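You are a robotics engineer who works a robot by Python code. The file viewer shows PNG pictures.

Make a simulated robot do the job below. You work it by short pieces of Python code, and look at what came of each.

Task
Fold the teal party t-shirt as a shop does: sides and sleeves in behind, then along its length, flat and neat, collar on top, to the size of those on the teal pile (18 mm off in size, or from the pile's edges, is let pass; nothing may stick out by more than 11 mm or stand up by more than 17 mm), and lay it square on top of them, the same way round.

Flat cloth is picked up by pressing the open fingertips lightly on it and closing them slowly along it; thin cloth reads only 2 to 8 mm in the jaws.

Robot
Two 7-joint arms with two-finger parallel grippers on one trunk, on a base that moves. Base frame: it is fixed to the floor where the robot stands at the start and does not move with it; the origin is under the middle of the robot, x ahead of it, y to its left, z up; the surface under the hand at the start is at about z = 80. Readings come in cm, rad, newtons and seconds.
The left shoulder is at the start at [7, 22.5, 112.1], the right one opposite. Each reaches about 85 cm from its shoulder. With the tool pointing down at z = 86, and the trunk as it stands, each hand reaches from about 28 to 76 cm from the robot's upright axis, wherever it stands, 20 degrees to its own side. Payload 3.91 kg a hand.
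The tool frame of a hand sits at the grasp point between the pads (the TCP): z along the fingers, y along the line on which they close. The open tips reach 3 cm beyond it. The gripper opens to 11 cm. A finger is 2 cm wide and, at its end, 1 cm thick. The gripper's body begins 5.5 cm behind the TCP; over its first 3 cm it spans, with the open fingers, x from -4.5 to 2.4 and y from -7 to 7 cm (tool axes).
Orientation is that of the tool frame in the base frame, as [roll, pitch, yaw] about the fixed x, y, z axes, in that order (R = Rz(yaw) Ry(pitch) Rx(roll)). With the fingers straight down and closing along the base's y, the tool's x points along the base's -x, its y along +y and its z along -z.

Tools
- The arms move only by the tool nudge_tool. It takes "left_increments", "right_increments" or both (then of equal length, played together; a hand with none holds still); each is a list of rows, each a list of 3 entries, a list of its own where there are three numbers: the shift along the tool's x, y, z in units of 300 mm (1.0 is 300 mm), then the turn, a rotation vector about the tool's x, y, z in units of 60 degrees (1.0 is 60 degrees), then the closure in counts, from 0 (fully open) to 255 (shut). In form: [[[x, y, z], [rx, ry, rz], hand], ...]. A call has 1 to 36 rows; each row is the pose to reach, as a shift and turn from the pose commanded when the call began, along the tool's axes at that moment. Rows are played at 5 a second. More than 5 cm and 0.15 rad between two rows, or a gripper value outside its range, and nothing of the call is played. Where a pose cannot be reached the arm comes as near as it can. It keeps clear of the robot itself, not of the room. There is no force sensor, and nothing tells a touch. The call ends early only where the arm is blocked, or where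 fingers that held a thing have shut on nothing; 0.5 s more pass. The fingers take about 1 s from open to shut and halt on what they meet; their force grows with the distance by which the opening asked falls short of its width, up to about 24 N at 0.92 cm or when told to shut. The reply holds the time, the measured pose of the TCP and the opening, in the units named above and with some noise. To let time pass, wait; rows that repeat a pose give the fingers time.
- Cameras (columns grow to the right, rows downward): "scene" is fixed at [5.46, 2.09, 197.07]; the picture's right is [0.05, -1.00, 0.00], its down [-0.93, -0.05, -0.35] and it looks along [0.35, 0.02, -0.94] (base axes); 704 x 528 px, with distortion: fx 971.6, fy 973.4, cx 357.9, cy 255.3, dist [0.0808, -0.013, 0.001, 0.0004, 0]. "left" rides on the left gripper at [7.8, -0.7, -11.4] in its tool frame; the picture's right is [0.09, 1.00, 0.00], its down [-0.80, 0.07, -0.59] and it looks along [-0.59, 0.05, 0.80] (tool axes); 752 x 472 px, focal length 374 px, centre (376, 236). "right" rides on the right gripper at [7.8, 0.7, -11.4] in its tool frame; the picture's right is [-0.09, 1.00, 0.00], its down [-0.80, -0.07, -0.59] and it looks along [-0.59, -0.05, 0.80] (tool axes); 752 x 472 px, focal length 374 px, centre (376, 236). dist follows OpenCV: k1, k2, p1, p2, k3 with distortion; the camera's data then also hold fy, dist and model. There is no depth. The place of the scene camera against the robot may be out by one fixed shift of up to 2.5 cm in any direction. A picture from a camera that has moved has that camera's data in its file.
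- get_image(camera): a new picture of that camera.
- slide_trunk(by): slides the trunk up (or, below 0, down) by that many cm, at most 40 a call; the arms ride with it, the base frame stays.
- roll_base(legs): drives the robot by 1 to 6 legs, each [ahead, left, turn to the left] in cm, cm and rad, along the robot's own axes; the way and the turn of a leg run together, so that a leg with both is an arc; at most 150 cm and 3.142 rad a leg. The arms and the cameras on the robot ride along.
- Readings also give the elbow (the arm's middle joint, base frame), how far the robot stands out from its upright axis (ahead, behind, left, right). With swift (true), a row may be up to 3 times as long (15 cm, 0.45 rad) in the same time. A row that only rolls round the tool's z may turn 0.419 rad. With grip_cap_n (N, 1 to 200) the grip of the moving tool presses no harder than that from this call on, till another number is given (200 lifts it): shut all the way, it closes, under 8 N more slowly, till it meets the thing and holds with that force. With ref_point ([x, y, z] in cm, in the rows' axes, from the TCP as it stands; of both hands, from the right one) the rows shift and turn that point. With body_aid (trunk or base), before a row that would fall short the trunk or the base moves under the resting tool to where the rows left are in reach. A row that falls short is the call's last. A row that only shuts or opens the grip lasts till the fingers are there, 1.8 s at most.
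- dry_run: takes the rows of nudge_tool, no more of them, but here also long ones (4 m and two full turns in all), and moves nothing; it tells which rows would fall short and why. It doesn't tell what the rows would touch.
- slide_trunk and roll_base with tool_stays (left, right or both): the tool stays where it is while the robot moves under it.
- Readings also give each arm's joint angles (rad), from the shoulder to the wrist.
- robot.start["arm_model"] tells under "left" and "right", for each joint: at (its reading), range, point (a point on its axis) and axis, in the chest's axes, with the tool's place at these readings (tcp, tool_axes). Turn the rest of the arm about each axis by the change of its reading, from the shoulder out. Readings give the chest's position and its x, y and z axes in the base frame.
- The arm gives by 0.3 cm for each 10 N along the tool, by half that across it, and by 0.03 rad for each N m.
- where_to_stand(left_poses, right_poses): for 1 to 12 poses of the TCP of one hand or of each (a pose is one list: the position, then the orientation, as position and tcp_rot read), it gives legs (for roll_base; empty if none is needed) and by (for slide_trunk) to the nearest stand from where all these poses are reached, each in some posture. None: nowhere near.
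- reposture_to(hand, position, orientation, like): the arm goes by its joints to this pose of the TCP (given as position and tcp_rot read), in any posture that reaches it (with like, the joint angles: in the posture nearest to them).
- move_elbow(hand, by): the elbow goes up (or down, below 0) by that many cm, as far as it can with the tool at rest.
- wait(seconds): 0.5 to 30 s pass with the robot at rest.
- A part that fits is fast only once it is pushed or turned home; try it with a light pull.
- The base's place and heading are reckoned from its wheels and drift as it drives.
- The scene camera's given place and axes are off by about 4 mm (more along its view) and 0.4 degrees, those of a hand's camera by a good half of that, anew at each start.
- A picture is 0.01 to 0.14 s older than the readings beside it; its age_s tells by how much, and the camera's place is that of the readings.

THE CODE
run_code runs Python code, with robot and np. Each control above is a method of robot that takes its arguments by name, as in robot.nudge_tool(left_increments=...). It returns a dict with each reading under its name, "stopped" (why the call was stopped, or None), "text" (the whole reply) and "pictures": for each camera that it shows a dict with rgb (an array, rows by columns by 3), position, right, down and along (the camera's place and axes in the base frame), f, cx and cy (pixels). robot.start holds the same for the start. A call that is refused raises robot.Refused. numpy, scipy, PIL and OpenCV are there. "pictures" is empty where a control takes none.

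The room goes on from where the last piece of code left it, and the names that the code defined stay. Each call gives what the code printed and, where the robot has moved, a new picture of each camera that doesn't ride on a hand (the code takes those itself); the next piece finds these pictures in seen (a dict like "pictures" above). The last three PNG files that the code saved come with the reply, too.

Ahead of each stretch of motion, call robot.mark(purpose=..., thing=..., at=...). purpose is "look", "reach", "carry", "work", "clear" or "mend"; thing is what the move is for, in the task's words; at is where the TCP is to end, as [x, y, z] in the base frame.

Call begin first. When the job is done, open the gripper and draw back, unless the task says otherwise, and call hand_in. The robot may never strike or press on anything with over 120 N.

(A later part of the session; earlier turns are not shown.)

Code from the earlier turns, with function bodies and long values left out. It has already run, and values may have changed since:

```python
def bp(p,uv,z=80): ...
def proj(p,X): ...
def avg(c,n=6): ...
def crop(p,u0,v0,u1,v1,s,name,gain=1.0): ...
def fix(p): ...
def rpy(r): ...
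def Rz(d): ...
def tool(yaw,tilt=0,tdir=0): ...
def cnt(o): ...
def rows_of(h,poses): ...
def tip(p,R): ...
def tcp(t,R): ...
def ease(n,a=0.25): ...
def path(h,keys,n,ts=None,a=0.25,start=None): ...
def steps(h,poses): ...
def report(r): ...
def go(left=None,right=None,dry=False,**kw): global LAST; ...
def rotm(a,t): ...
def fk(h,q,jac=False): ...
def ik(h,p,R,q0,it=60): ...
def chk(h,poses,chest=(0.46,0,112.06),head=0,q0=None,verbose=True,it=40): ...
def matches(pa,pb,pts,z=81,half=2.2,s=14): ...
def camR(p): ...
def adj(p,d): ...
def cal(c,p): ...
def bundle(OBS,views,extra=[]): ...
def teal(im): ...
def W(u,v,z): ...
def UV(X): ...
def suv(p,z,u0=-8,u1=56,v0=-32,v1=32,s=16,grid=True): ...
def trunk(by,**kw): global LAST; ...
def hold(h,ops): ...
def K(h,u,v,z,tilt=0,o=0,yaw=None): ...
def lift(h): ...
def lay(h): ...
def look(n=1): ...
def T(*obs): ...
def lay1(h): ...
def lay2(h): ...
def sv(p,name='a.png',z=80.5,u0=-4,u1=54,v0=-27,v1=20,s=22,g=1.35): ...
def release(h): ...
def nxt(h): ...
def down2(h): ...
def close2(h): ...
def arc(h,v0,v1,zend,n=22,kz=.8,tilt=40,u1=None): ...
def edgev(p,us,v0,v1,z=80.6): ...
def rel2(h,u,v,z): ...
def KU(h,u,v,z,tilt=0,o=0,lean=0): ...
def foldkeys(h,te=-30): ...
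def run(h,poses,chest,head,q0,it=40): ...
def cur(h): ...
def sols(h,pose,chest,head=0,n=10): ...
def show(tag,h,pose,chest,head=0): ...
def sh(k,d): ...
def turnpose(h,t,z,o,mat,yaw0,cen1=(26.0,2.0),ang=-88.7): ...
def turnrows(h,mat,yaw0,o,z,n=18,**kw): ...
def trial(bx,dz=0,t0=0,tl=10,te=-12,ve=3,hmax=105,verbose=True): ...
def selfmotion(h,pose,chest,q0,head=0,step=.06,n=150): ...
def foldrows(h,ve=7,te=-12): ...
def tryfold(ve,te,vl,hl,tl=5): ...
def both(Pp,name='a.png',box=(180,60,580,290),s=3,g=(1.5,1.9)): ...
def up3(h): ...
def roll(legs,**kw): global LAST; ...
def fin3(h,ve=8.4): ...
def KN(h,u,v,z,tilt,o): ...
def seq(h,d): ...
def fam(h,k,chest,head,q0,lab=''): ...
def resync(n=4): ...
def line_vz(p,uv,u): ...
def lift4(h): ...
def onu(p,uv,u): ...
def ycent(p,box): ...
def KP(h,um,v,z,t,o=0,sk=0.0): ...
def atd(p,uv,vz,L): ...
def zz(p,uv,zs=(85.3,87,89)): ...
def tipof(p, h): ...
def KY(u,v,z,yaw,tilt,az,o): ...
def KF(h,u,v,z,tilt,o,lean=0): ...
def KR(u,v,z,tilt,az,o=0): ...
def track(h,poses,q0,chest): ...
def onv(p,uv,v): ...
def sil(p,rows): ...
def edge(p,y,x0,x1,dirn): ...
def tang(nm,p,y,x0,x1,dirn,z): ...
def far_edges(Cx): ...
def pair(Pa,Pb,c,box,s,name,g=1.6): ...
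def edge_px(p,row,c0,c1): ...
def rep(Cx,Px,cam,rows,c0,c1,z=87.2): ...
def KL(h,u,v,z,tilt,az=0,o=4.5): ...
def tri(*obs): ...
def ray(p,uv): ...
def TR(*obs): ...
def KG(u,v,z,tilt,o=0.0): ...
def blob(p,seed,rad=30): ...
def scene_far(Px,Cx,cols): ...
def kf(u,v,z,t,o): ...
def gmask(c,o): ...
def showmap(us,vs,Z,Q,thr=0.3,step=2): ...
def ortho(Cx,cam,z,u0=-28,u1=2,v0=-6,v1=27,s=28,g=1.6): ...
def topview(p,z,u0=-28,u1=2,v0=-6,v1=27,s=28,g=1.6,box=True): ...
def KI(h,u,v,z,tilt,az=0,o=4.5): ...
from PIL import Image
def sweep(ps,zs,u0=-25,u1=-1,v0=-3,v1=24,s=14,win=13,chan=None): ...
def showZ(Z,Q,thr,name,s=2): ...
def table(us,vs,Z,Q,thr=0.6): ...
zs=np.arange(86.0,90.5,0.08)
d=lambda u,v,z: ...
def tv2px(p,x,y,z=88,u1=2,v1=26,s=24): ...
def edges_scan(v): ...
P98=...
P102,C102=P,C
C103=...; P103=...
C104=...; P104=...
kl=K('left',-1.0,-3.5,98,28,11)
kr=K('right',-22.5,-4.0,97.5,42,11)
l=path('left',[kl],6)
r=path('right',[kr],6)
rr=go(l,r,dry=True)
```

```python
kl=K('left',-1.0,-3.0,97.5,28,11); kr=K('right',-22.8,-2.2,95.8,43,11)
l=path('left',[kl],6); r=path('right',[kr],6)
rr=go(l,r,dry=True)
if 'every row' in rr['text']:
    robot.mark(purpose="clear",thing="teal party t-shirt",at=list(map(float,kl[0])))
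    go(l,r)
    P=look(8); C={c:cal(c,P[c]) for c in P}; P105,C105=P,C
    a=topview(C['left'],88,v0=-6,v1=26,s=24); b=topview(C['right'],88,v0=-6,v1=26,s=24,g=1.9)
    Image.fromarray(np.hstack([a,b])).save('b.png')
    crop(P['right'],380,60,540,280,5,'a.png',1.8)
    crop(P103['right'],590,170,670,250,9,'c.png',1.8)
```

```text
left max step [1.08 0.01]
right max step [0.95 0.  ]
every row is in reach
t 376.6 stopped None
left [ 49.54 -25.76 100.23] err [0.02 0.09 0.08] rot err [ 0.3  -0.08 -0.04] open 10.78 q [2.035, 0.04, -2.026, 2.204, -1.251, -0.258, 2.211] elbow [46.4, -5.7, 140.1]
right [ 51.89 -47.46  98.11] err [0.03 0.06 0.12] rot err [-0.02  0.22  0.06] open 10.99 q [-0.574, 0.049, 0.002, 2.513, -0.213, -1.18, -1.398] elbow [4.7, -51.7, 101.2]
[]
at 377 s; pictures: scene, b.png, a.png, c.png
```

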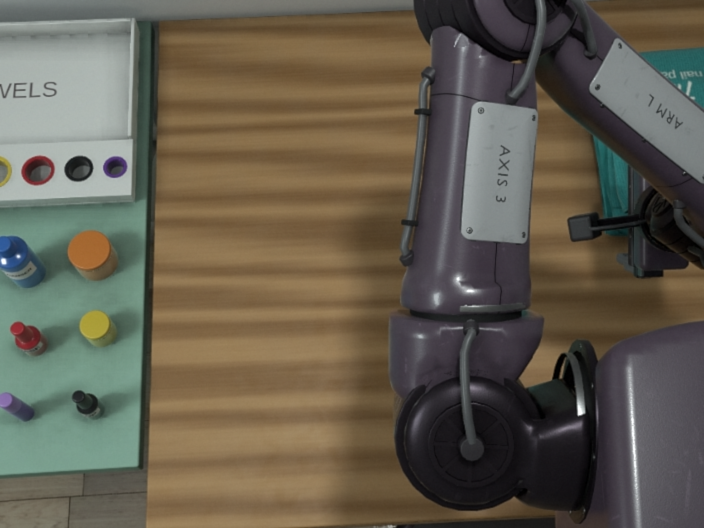

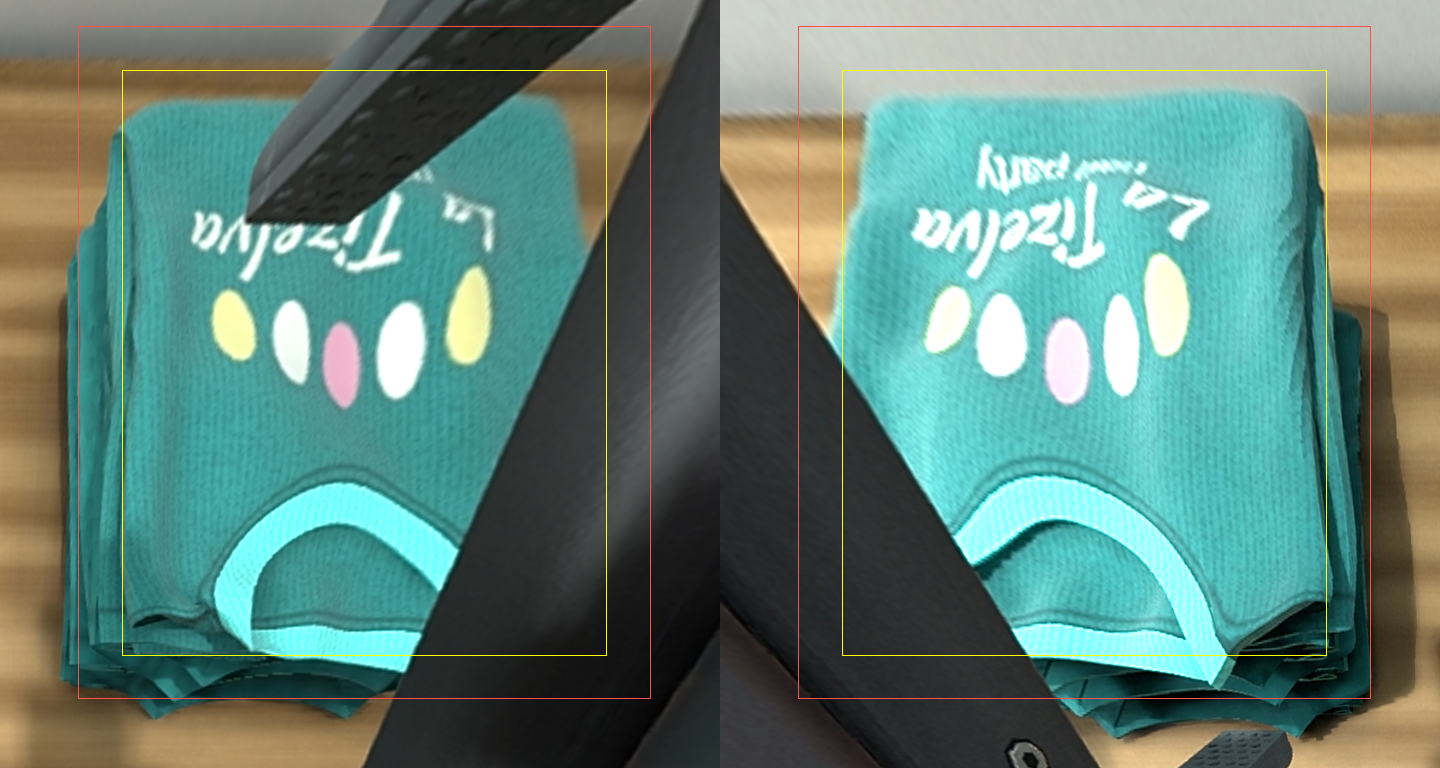

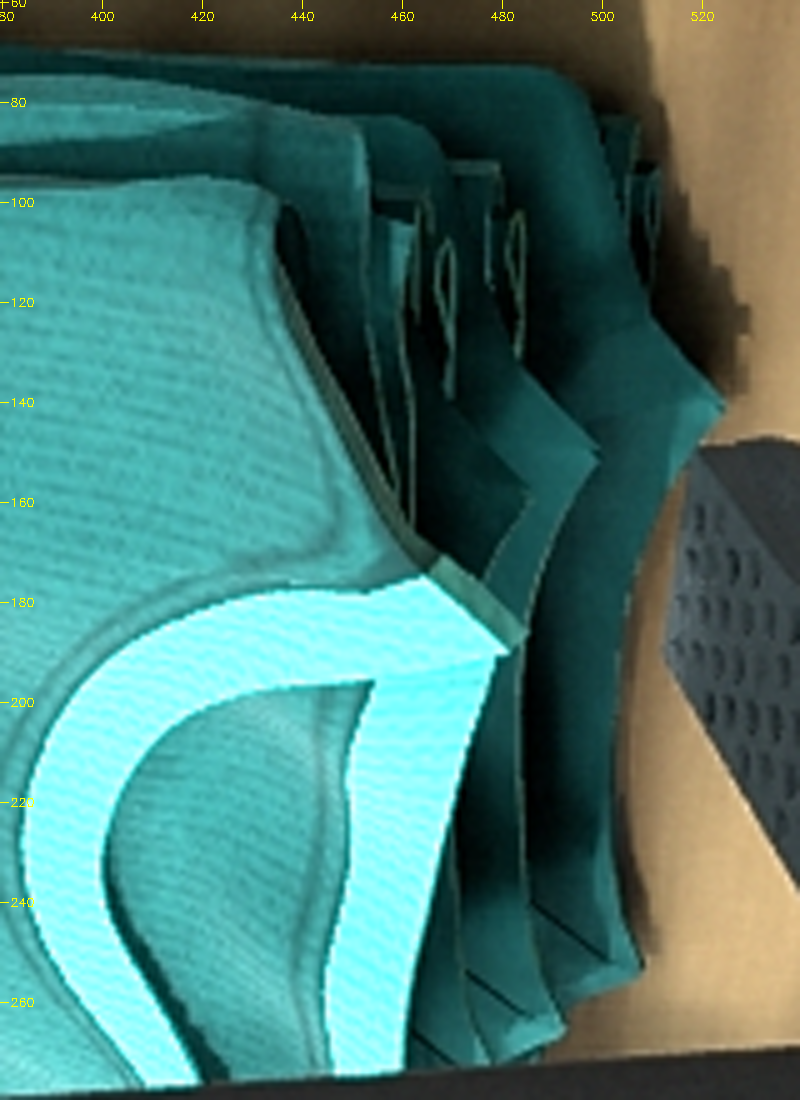

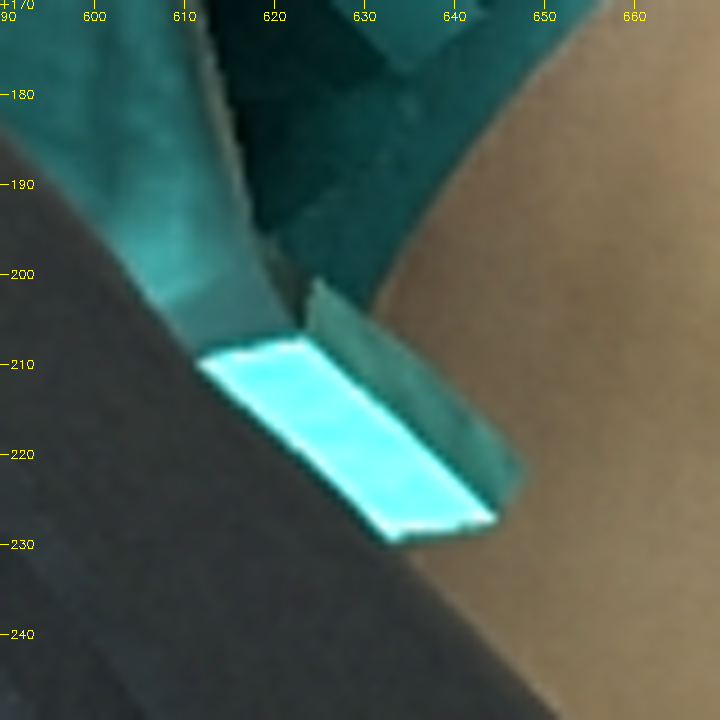

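```python
R3,R5=C103['right'],C105['right']
print('tipR',TR((R3,(644.5,227.2)),(R5,(481.3,190.2))))
print('tipR under',TR((R3,(648,222)),(R5,(485,186))))
print('bandR',TR((R3,(623.2,207)),(R5,(464.7,174.3))))
print('pile tip2',TR((R3,(644,168.5)),(R5,(499.5,150))), 'pile tip1',TR((R3,(672,156)),(R5,(524.5,141))))
print('pile top tip',zz(R5,(485.5,158),(85,85.5,86)))
print('shR',TR((R3,(598.5,104)),(R5,(435,100))))
print('hemR',TR((R3,(614,84)),(R5,(452,84.5))))
crop(P105['left'],270,70,400,260,5,'a.png',1.5); crop(P104['left'],240,70,370,260,5,'b.png',1.5)
```

```text
tipR (array([-18.19,  -2.34,  87.62]), array([0.01, 0.01]))
tipR under (array([-18.29,  -2.36,  87.25]), array([0.01, 0.01]))
bandR (array([-19.15,  -1.33,  88.  ]), array([0.02, 0.02]))
pile tip2 (array([-18.74,  -0.99,  82.96]), array([0., 0.])) pile tip1 (array([-18.8 ,  -1.79,  80.83]), array([0., 0.]))
pile top tip [array([-19. ,  -1.1,  85. ]), array([-19.2,  -1.3,  85.5]), array([-19.5,  -1.6,  86. ])]
shR (array([-23.52,   0.66,  88.34]), array([0.03, 0.03]))
hemR (array([-23.88,   0.7 ,  86.58]), array([0.01, 0.01]))
at 377 s; pictures: a.png, b.png
```

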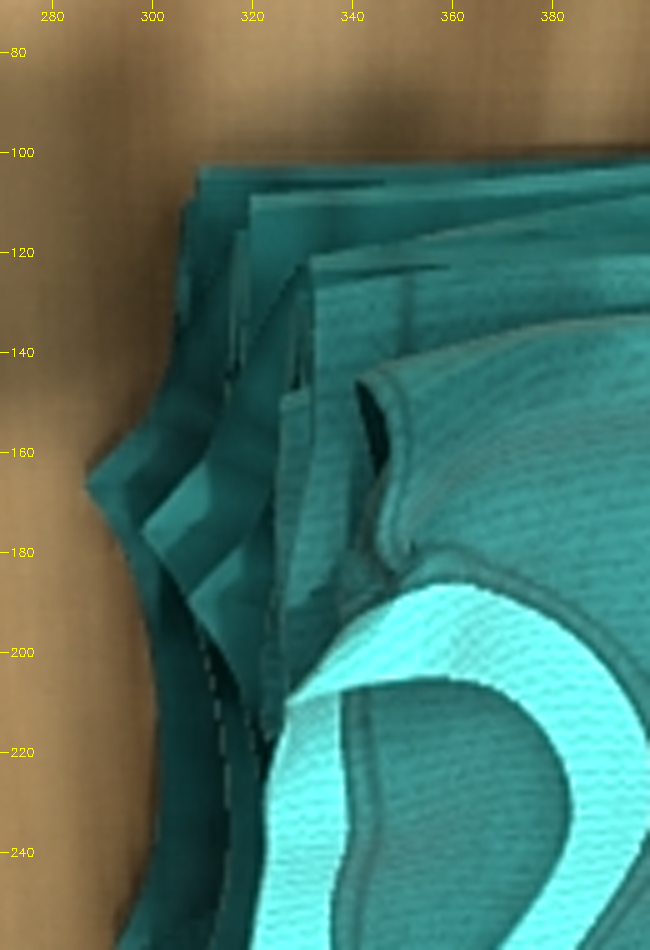

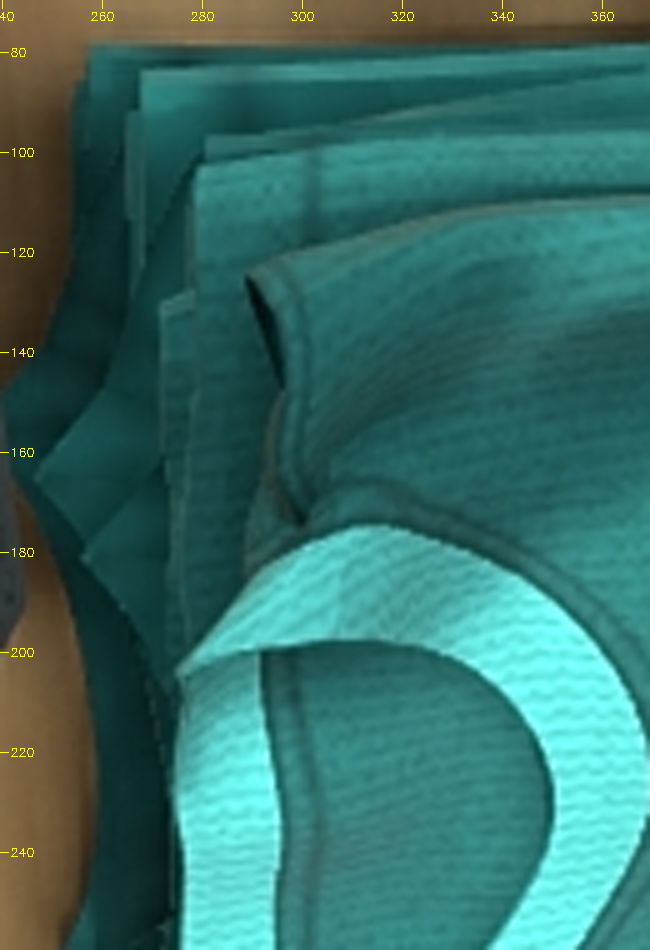

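```python
L4,L5=C104['left'],C105['left']
print('shL',TR((L4,(288.7,124.5)),(L5,(341,145.3))))
print('tipL',TR((L4,(274.8,203.5)),(L5,(326.5,209.7))))
print('dimple',TR((L4,(300.3,174.5)),(L5,(349.7,185.5))))
print('hemL',TR((L4,(279,103)),(L5,(332,127))))
print('hemLin',TR((L4,(271.3,130)),(L5,(325.5,148.5))))
zs=np.arange(86.0,90.5,0.08)
for c in ('left','right'):
    us,vs,sc=sweep([C103[c],C104[c],C105[c]],zs,win=15)
    Z=zs[sc.argmax(0)]; Q=sc.max(0); m=(Q>0.55)&(Z>87.2)
    print(c,np.percentile(Z[m],[10,50,90,99]).round(2))
    us,vs,sc=sweep([C104[c],C105[c]],zs,win=15)
    Z=zs[sc.argmax(0)]; Q=sc.max(0); table(us,vs,Z,Q,0.6)
print(scene_far(P105,C105,range(650,704,10)))
Image.fromarray(np.clip(np.vstack([P105['left']['rgb'],P105['right']['rgb']])*1.5,0,255).astype(np.uint8)).save('h.png')
```

```text
shL (array([-3.78,  0.13, 87.4 ]), array([0.01, 0.01]))
tipL (array([-8.12, -1.35, 88.48]), array([0., 0.]))
dimple (array([-6.05,  0.07, 89.19]), array([0.04, 0.04]))
hemL (array([-3.14,  0.22, 85.58]), array([0., 0.]))
hemLin (array([-4.44, -0.55, 86.22]), array([0.03, 0.03]))
left [87.52 88.   88.64 90.08]
      -3   -4   -5   -6   -7   -8   -9  -10  -11  -12  -13  -14  -15  -16  -17  -18  -19  -20  -21  -22  -23
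 22 87.0 87.0 87.5 87.5 87.5 87.5 87.6 87.9   .    .    .    .    .    .    .    .    .    .  87.6 87.4 88.2
 21 86.7 87.5 87.8 87.8 87.8 88.0 88.4   .    .    .    .    .    .    .    .    .  86.0 86.0 86.0 88.8 86.9
 20 86.0 87.3 87.8 87.7 87.8 89.0 89.3   .    .    .    .    .    .  86.0 86.0 86.2 86.1 86.4 86.1 86.0 87.2
 19 86.0 87.3 87.4 87.7 87.3 86.6 86.0   .    .    .    .    .  86.0 86.0 86.0 87.0 87.2 86.8 86.3 87.9 87.1
 18 86.2 87.5 87.7 87.5 87.5 86.7 86.2 86.0 86.0 86.0 86.0 86.0 86.2 86.7 87.4 87.6 87.4 87.2 86.5 86.0   . 
 17 86.6 87.4 87.9 87.6 87.5 87.0 86.6 86.2 86.5 86.3 86.6 86.8 87.3 87.9 87.8 87.7 87.8 87.3 86.7 86.5   . 
 16 86.0 87.8 88.1 87.6 87.4 87.4 87.2 87.1 87.1 87.1 87.2 87.4 87.8 87.4 88.2 88.1 88.1 86.6 86.0 86.0   . 
 15 86.2 87.4 88.2 87.9 87.5 87.5 87.4 87.5 87.6 87.5 87.4 87.6 87.8 88.8 88.2 87.9 87.5 86.8 86.2 86.0   . 
 14 86.7 87.4 88.2 87.8 87.6 87.5 87.5 87.8 87.8 87.4 87.3 87.9 87.8 87.6 88.5 88.2 87.8 87.0 86.3   .    . 
 13 86.7 87.7 88.4 87.9 87.7 87.7 87.7 87.8 87.8 87.5 87.4 88.1 87.8 87.4 86.9 87.1 87.8 87.0 86.2   .    . 
 12 87.7 87.9 88.4 88.0 87.8 87.9 87.8 87.8 87.6 87.4 87.2 87.0 86.9 87.5 87.3 88.1 87.8 86.8   .    .    . 
 11 88.4 88.0 88.4 88.1 88.0 88.2 88.0 88.0 87.8 87.4 87.4 87.0 87.2 87.8 89.0 88.2 87.4   .    .    .    . 
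 10 86.8 88.0 88.5 88.2 88.2 88.2 88.2 88.1 87.9 87.5 87.5 87.3 87.4 87.8 88.2 87.8 86.0   .    .    .    . 
  9 87.2 88.5 88.7 88.5 88.2 88.3 88.4 88.2 88.0 87.7 87.6 87.6 87.6 87.8 88.0 87.1   .    .    .    .    . 
  8 87.6 87.4   .  88.6 88.3 88.3 88.4 88.3 88.2 88.1 90.5 90.0 87.8 87.8 87.6 86.5   .    .    .    .    . 
  7 87.0 87.7 88.1 87.5 88.2 88.2 88.3 88.3 88.2 88.2 88.0 87.8 87.5 87.9 87.2   .    .    .    .    .    . 
  6 87.5 87.4 88.0 87.6 88.1 88.2 88.2 88.3 88.3 88.2 87.9 87.8 87.7 87.5 87.0   .    .    .    .    .    . 
  5 87.5 87.5 88.1 87.8 87.9 88.2 88.2 88.2 88.3 87.8 87.7 87.7 87.6 87.6 87.0   .    .    .    .    .    . 
  4 87.8 88.1 88.0 87.8 87.9 88.3 88.2 87.8 87.8 87.7 87.6 87.4 87.4 86.9 86.2   .    .    .    .    .    . 
  3 87.4 86.9   .  87.8 88.0 88.3 88.1 87.8 87.7 87.2 87.7 87.4 87.2 86.8   .    .    .    .    .    .    . 
  2 87.6 87.2 90.5 89.8 88.5 88.6 88.2 87.6 87.1 87.1 87.0 86.7 86.6   .    .    .    .    .    .    .    . 
  1 87.5 88.1 90.5 90.5 88.6 89.0 88.4 87.4 87.4 87.3 87.0 86.7 86.6   .    .    .    .    .    .    .    . 
  0 88.2 87.9 88.2 89.1 88.6 88.4 87.8 87.4 87.4 87.3 87.0 86.7 86.4   .    .    .    .    .    .    .    . 
 -1   .    .    .    .  88.6 88.5 88.1 87.8 87.6 87.3 87.0 86.7 86.3   .    .    .    .    .    .    .    . 
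 -2   .    .    .    .    .    .  88.2 88.0 87.8 87.6 87.4 87.0   .    .    .    .    .    .    .    .    . 
right [87.84 88.24 88.8  90.48]
      -3   -4   -5   -6   -7   -8   -9  -10  -11  -12  -13  -14  -15  -16  -17  -18  -19  -20  -21  -22  -23
 22 87.0   .    .    .    .    .    .    .    .    .    .    .    .    .    .    .    .    .  86.4 86.6 86.4
 21 87.0 87.5   .    .  87.0 87.6 87.8 87.7 87.7 87.6 87.6   .    .  87.7 87.8 87.8 87.8 87.8 86.9 87.1 87.0
 20 87.2 87.7 88.0 88.2 87.3 87.8 88.2 88.2 88.2 88.1 88.1 88.1 88.1 88.1 87.9 88.0 88.0 88.1 88.0 87.6 87.6
 19 87.7 87.8 88.3 87.5 87.5 87.9 88.1 88.2 88.2 88.2 88.2 88.2 88.2 88.2 88.2 88.1 88.1 88.2 88.2 88.2 88.2
 18 87.3 88.3 87.6 87.8 87.8 87.8 88.0 88.0 88.1 88.2 88.3 88.3 88.4 88.5 88.4 88.2 88.1 88.2 88.2 88.6 86.8
 17 87.7 87.8 87.8 87.9 87.8 87.8 87.8 87.9 88.0 88.1 88.2 88.5 88.6 88.7 88.5 88.3 88.2 88.3 88.4 86.3 87.3
 16   .  88.2 87.8 87.9 87.8 87.8 87.8 87.9 88.0 88.1 88.1 88.4 88.9 88.9 88.6 88.5 88.3 88.4 88.6 86.6 87.8
 15   .    .  88.3 88.0 87.8 87.8 87.8 88.0 88.0 88.0 88.1 88.2 88.4 89.0 88.8 88.7 88.5 88.6 88.6 87.3 86.0
 14   .    .  88.3 87.8 87.9 87.9 88.1 88.2 88.2 88.1 88.0 88.2 88.2 88.8 88.9 88.7 88.6 88.6 88.7 88.2 86.6
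 13   .    .  87.3 87.8 88.0 88.1 88.2 88.2 88.2 87.9 87.9 88.2 88.2 88.4 88.8 88.6 88.6 88.5 88.8 88.3 86.7
 12   .    .    .  87.9 88.2 88.3 88.3 88.2 88.2 87.9 87.9 87.9 88.2 88.3 88.6 88.6 88.6 88.6 88.8 88.6 87.4
 11   .    .    .    .  88.4 88.6 88.4 88.5 88.2 88.1 87.8 87.9 88.2 88.5 88.6 88.6 88.6 88.6 88.9 88.6 87.7
 10   .    .    .    .    .  88.6 88.6 88.6 88.3 88.1 87.9 87.9 87.9 88.2 88.6 88.6 88.6 88.6 88.8 88.7 87.9
  9   .    .    .    .    .    .  88.7 88.6 88.5 88.1 88.0 87.9 87.9 88.2 88.6 88.6 88.6 88.6 88.7 88.8 87.5
  8   .    .    .    .    .    .    .  88.8 88.6 88.3 88.2 87.9 88.1 90.5 88.6 88.7 88.6 88.6 88.7 86.0 86.0
  7   .    .    .    .    .    .    .  88.6 88.6 88.5 88.3 88.2 88.0 88.3 88.6 88.7 88.7 88.6 88.7 86.2 86.6
  6   .    .    .    .    .    .    .  88.5 88.5 88.5 88.2 88.2 88.1 88.2 88.6 88.6 88.6 88.6 88.7 86.4 87.2
  5   .    .    .    .    .    .    .  88.4 88.5 88.1 88.2 88.1 88.0 88.1 88.3 88.6 88.6 88.6 88.6 86.6 87.1
  4   .    .    .    .    .    .    .  87.7 88.0 88.0 88.0 87.9 87.9 88.1 88.2 88.4 88.5 88.4 88.6 88.7 88.0
  3   .    .    .    .    .    .    .    .  87.8 87.9 87.6 87.8 87.8 88.0 88.2 88.3 88.4 88.3 88.4 88.6 88.7
  2   .    .    .    .    .    .    .    .    .  87.3 87.2 87.1 87.8 88.0 88.2 88.2 88.2 88.3 88.4 88.6 88.7
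  1   .    .    .    .    .    .    .    .    .  87.3 87.2 87.1 87.3 87.7 88.0 88.2 88.3 88.6 88.6 88.6 88.6
  0   .    .    .    .    .    .    .    .    .    .  87.2 87.1 87.4 87.6 87.8 89.0 89.1 89.5 88.0 88.4 88.6
 -1   .    .    .    .    .    .    .    .    .  87.0 87.0 87.0 86.9   .    .    .    .    .    .    .    . 
 -2   .    .    .    .    .    .    .    .    .    .  87.3   .  87.0   .    .    .    .    .    .    .    . 
[(650, np.float64(51.2), [-10.3, 22.0]), (660, np.float64(50.2), [-11.6, 22.0]), (670, np.float64(49.5), [-12.9, 22.0]), (680, np.float64(48.8), [-14.2, 22.1]), (690, np.float64(48.0), [-15.5, 22.1]), (700, np.float64(47.2), [-16.8, 22.1])]
at 377 s; pictures: h.png
```

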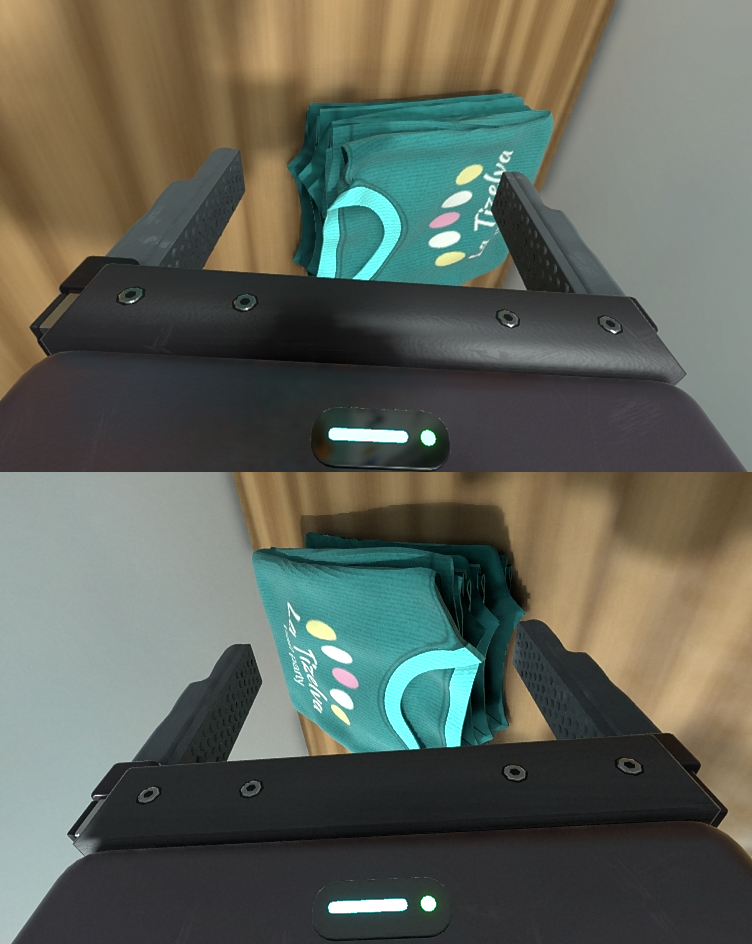

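```python
crop(P102['scene'],610,185,680,235,14,'a.png',1.9)
S=C102['scene']
for n,uvl in dict(sh=(288.7,124.5),tip=(274.8,203.5),dimple=(300.3,174.5),hem=(279,103),hemin=(271.3,130)).items():
    print(n,[(z,np.round(proj(S,bp(L4,uvl,z)-(np.array(W(0,0.75,0))-np.array(W(0,0,0))))[0],1).tolist()) for z in (86.2,87.4,88.4,89.2,89.8)])
```

```text
sh [(86.2, [624.9, 216.2]), (87.4, [624.1, 215.6]), (88.4, [623.4, 215.0]), (89.2, [622.8, 214.6]), (89.8, [622.4, 214.3])]
tip [(86.2, [670.2, 223.5]), (87.4, [667.3, 222.5]), (88.4, [664.8, 221.7]), (89.2, [662.8, 221.0]), (89.8, [661.3, 220.5])]
dimple [(86.2, [652.6, 210.2]), (87.4, [650.6, 209.8]), (88.4, [648.8, 209.5]), (89.2, [647.3, 209.3]), (89.8, [646.2, 209.1])]
hem [(86.2, [614.7, 220.6]), (87.4, [614.3, 219.7]), (88.4, [614.0, 219.0]), (89.2, [613.8, 218.5]), (89.8, [613.6, 218.0])]
hemin [(86.2, [628.1, 224.3]), (87.4, [627.1, 223.3]), (88.4, [626.3, 222.4]), (89.2, [625.6, 221.7]), (89.8, [625.1, 221.2])]
at 377 s; pictures: a.png
```

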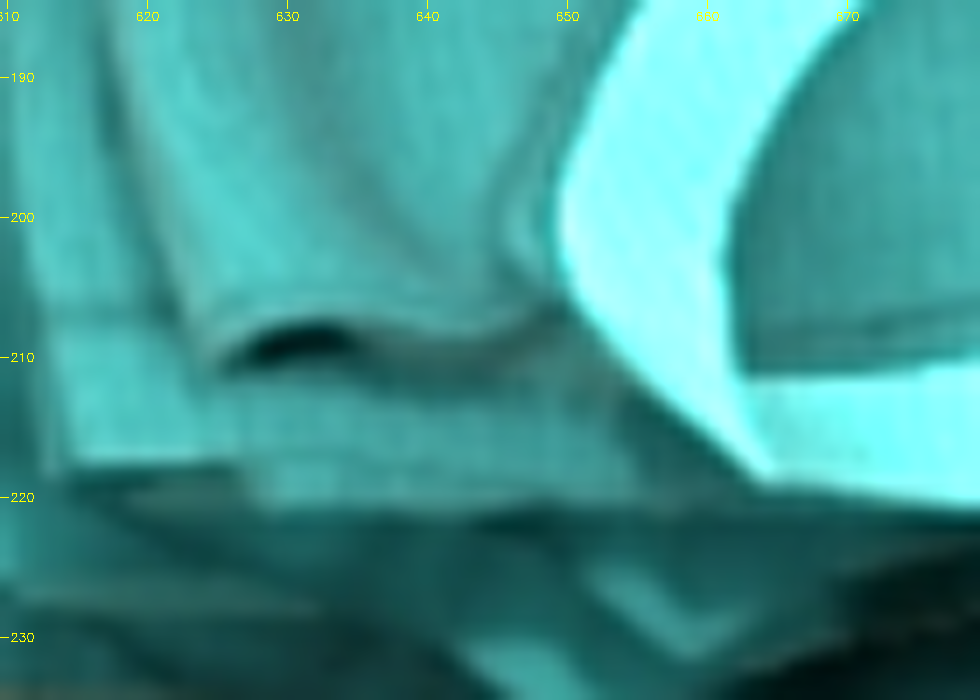

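```python
robot.mark(purpose="clear",thing="teal party t-shirt",at=[49.5,-25.8,108.2])
r_=robot.slide_trunk(by=8); print(r_['text'])
P=look(8); C={c:cal(c,P[c]) for c in P}; P106,C106=P,C
a=topview(C['left'],88,v0=-6,v1=26,s=24); b=topview(C['right'],88,v0=-6,v1=26,s=24,g=1.9)
Image.fromarray(np.hstack([a,b])).save('b.png')
Image.fromarray(np.hstack([robot.start['pictures']['scene']['rgb'],P['scene']['rgb']]).astype(np.uint8)).save('a.png')
```

```text
t: 378.1
left_position: [49.6, -25.8, 108.18]
left_tcp_rot: [2.653, -0.005, 1.67]
left_opening: 10.78
left_joint angles: [2.032, 0.042, -2.028, 2.203, -1.251, -0.262, 2.21]
left_elbow: [46.5, -5.7, 148.1]
right_position: [51.93, -47.47, 106.04]
right_tcp_rot: [-2.395, 0.002, -1.47]
right_opening: 10.99
right_joint angles: [-0.574, 0.051, 0.0, 2.512, -0.211, -1.18, -1.4]
right_elbow: [4.7, -51.7, 109.2]
trunk travel left (down, up): [-85.0, 9.0]
robot x, y, heading: [11.96, -27.72, 0.003]
stands out: [47.0, 26.0, 30.0, 31.0]
chest position: [12.57, -27.84, 135.44]
chest axes: [[1.0, 0.0022, -0.0025], [-0.0022, 1.0, 0.0008], [0.0025, -0.0008, 1.0]]
at 378 s; pictures: scene, h.png, b.png, a.png
```

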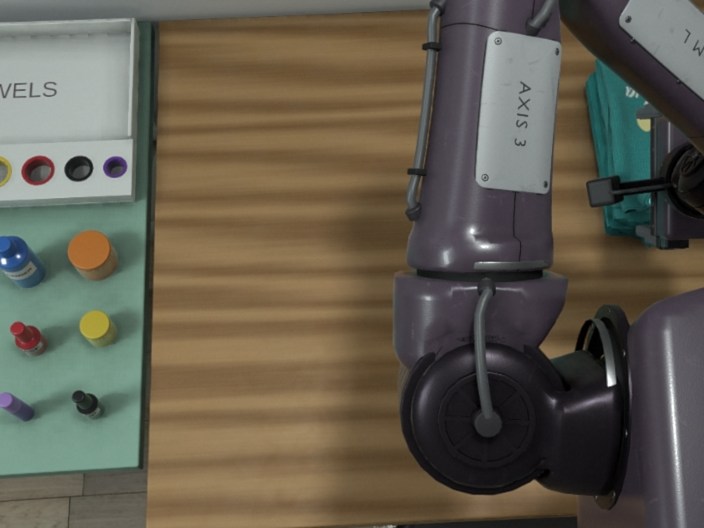

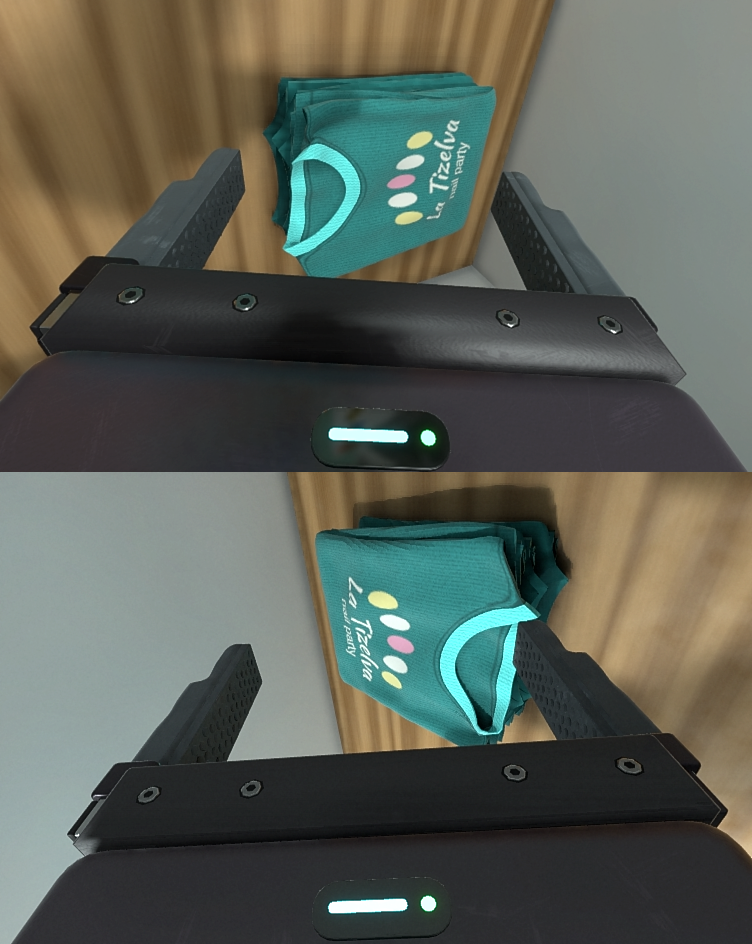

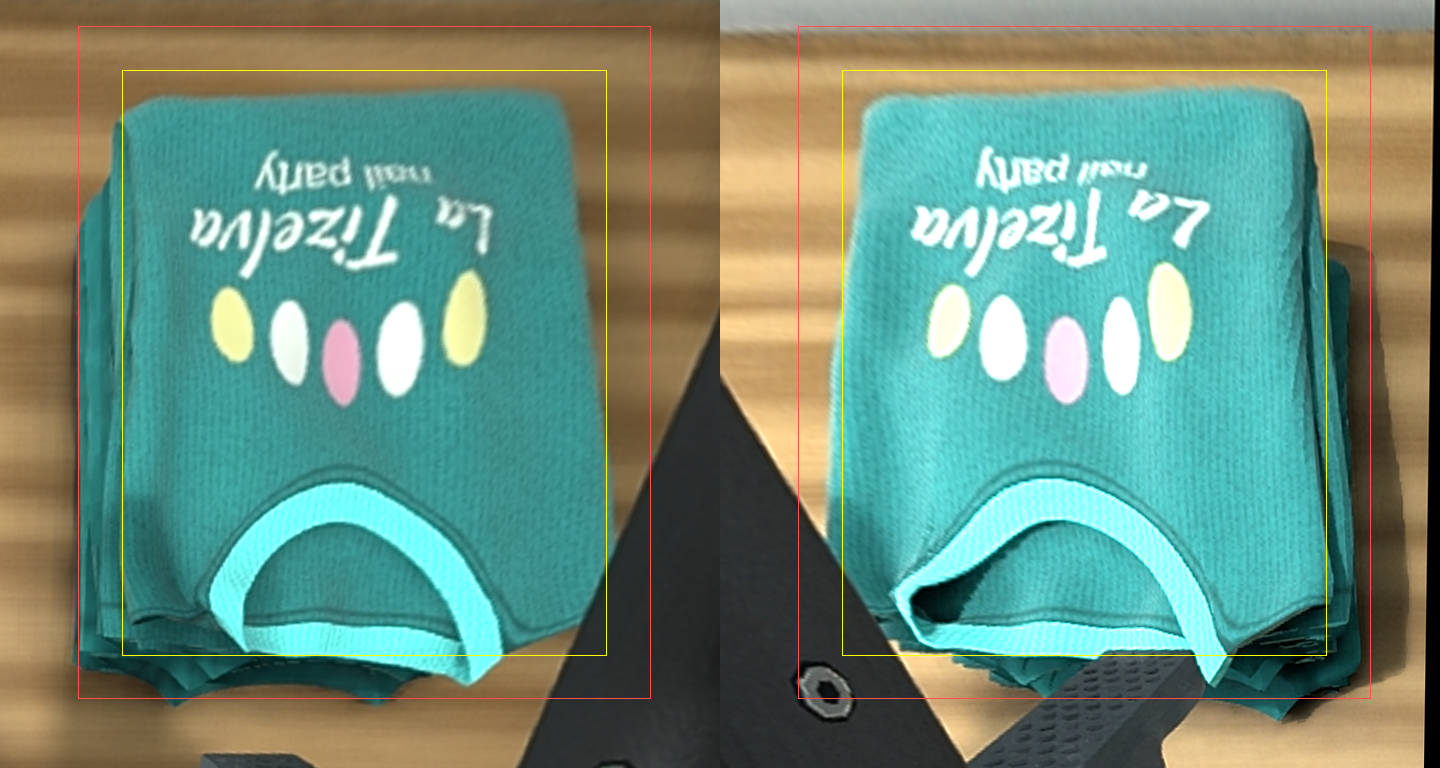

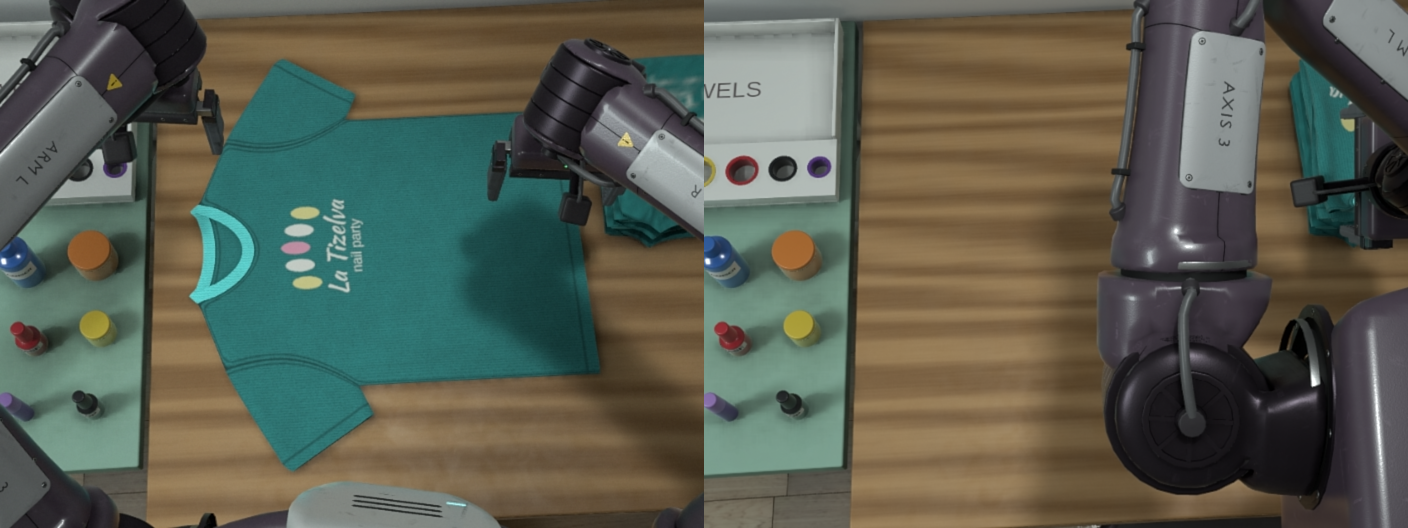

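Request:
hand_in()

```text
Handed in.
```

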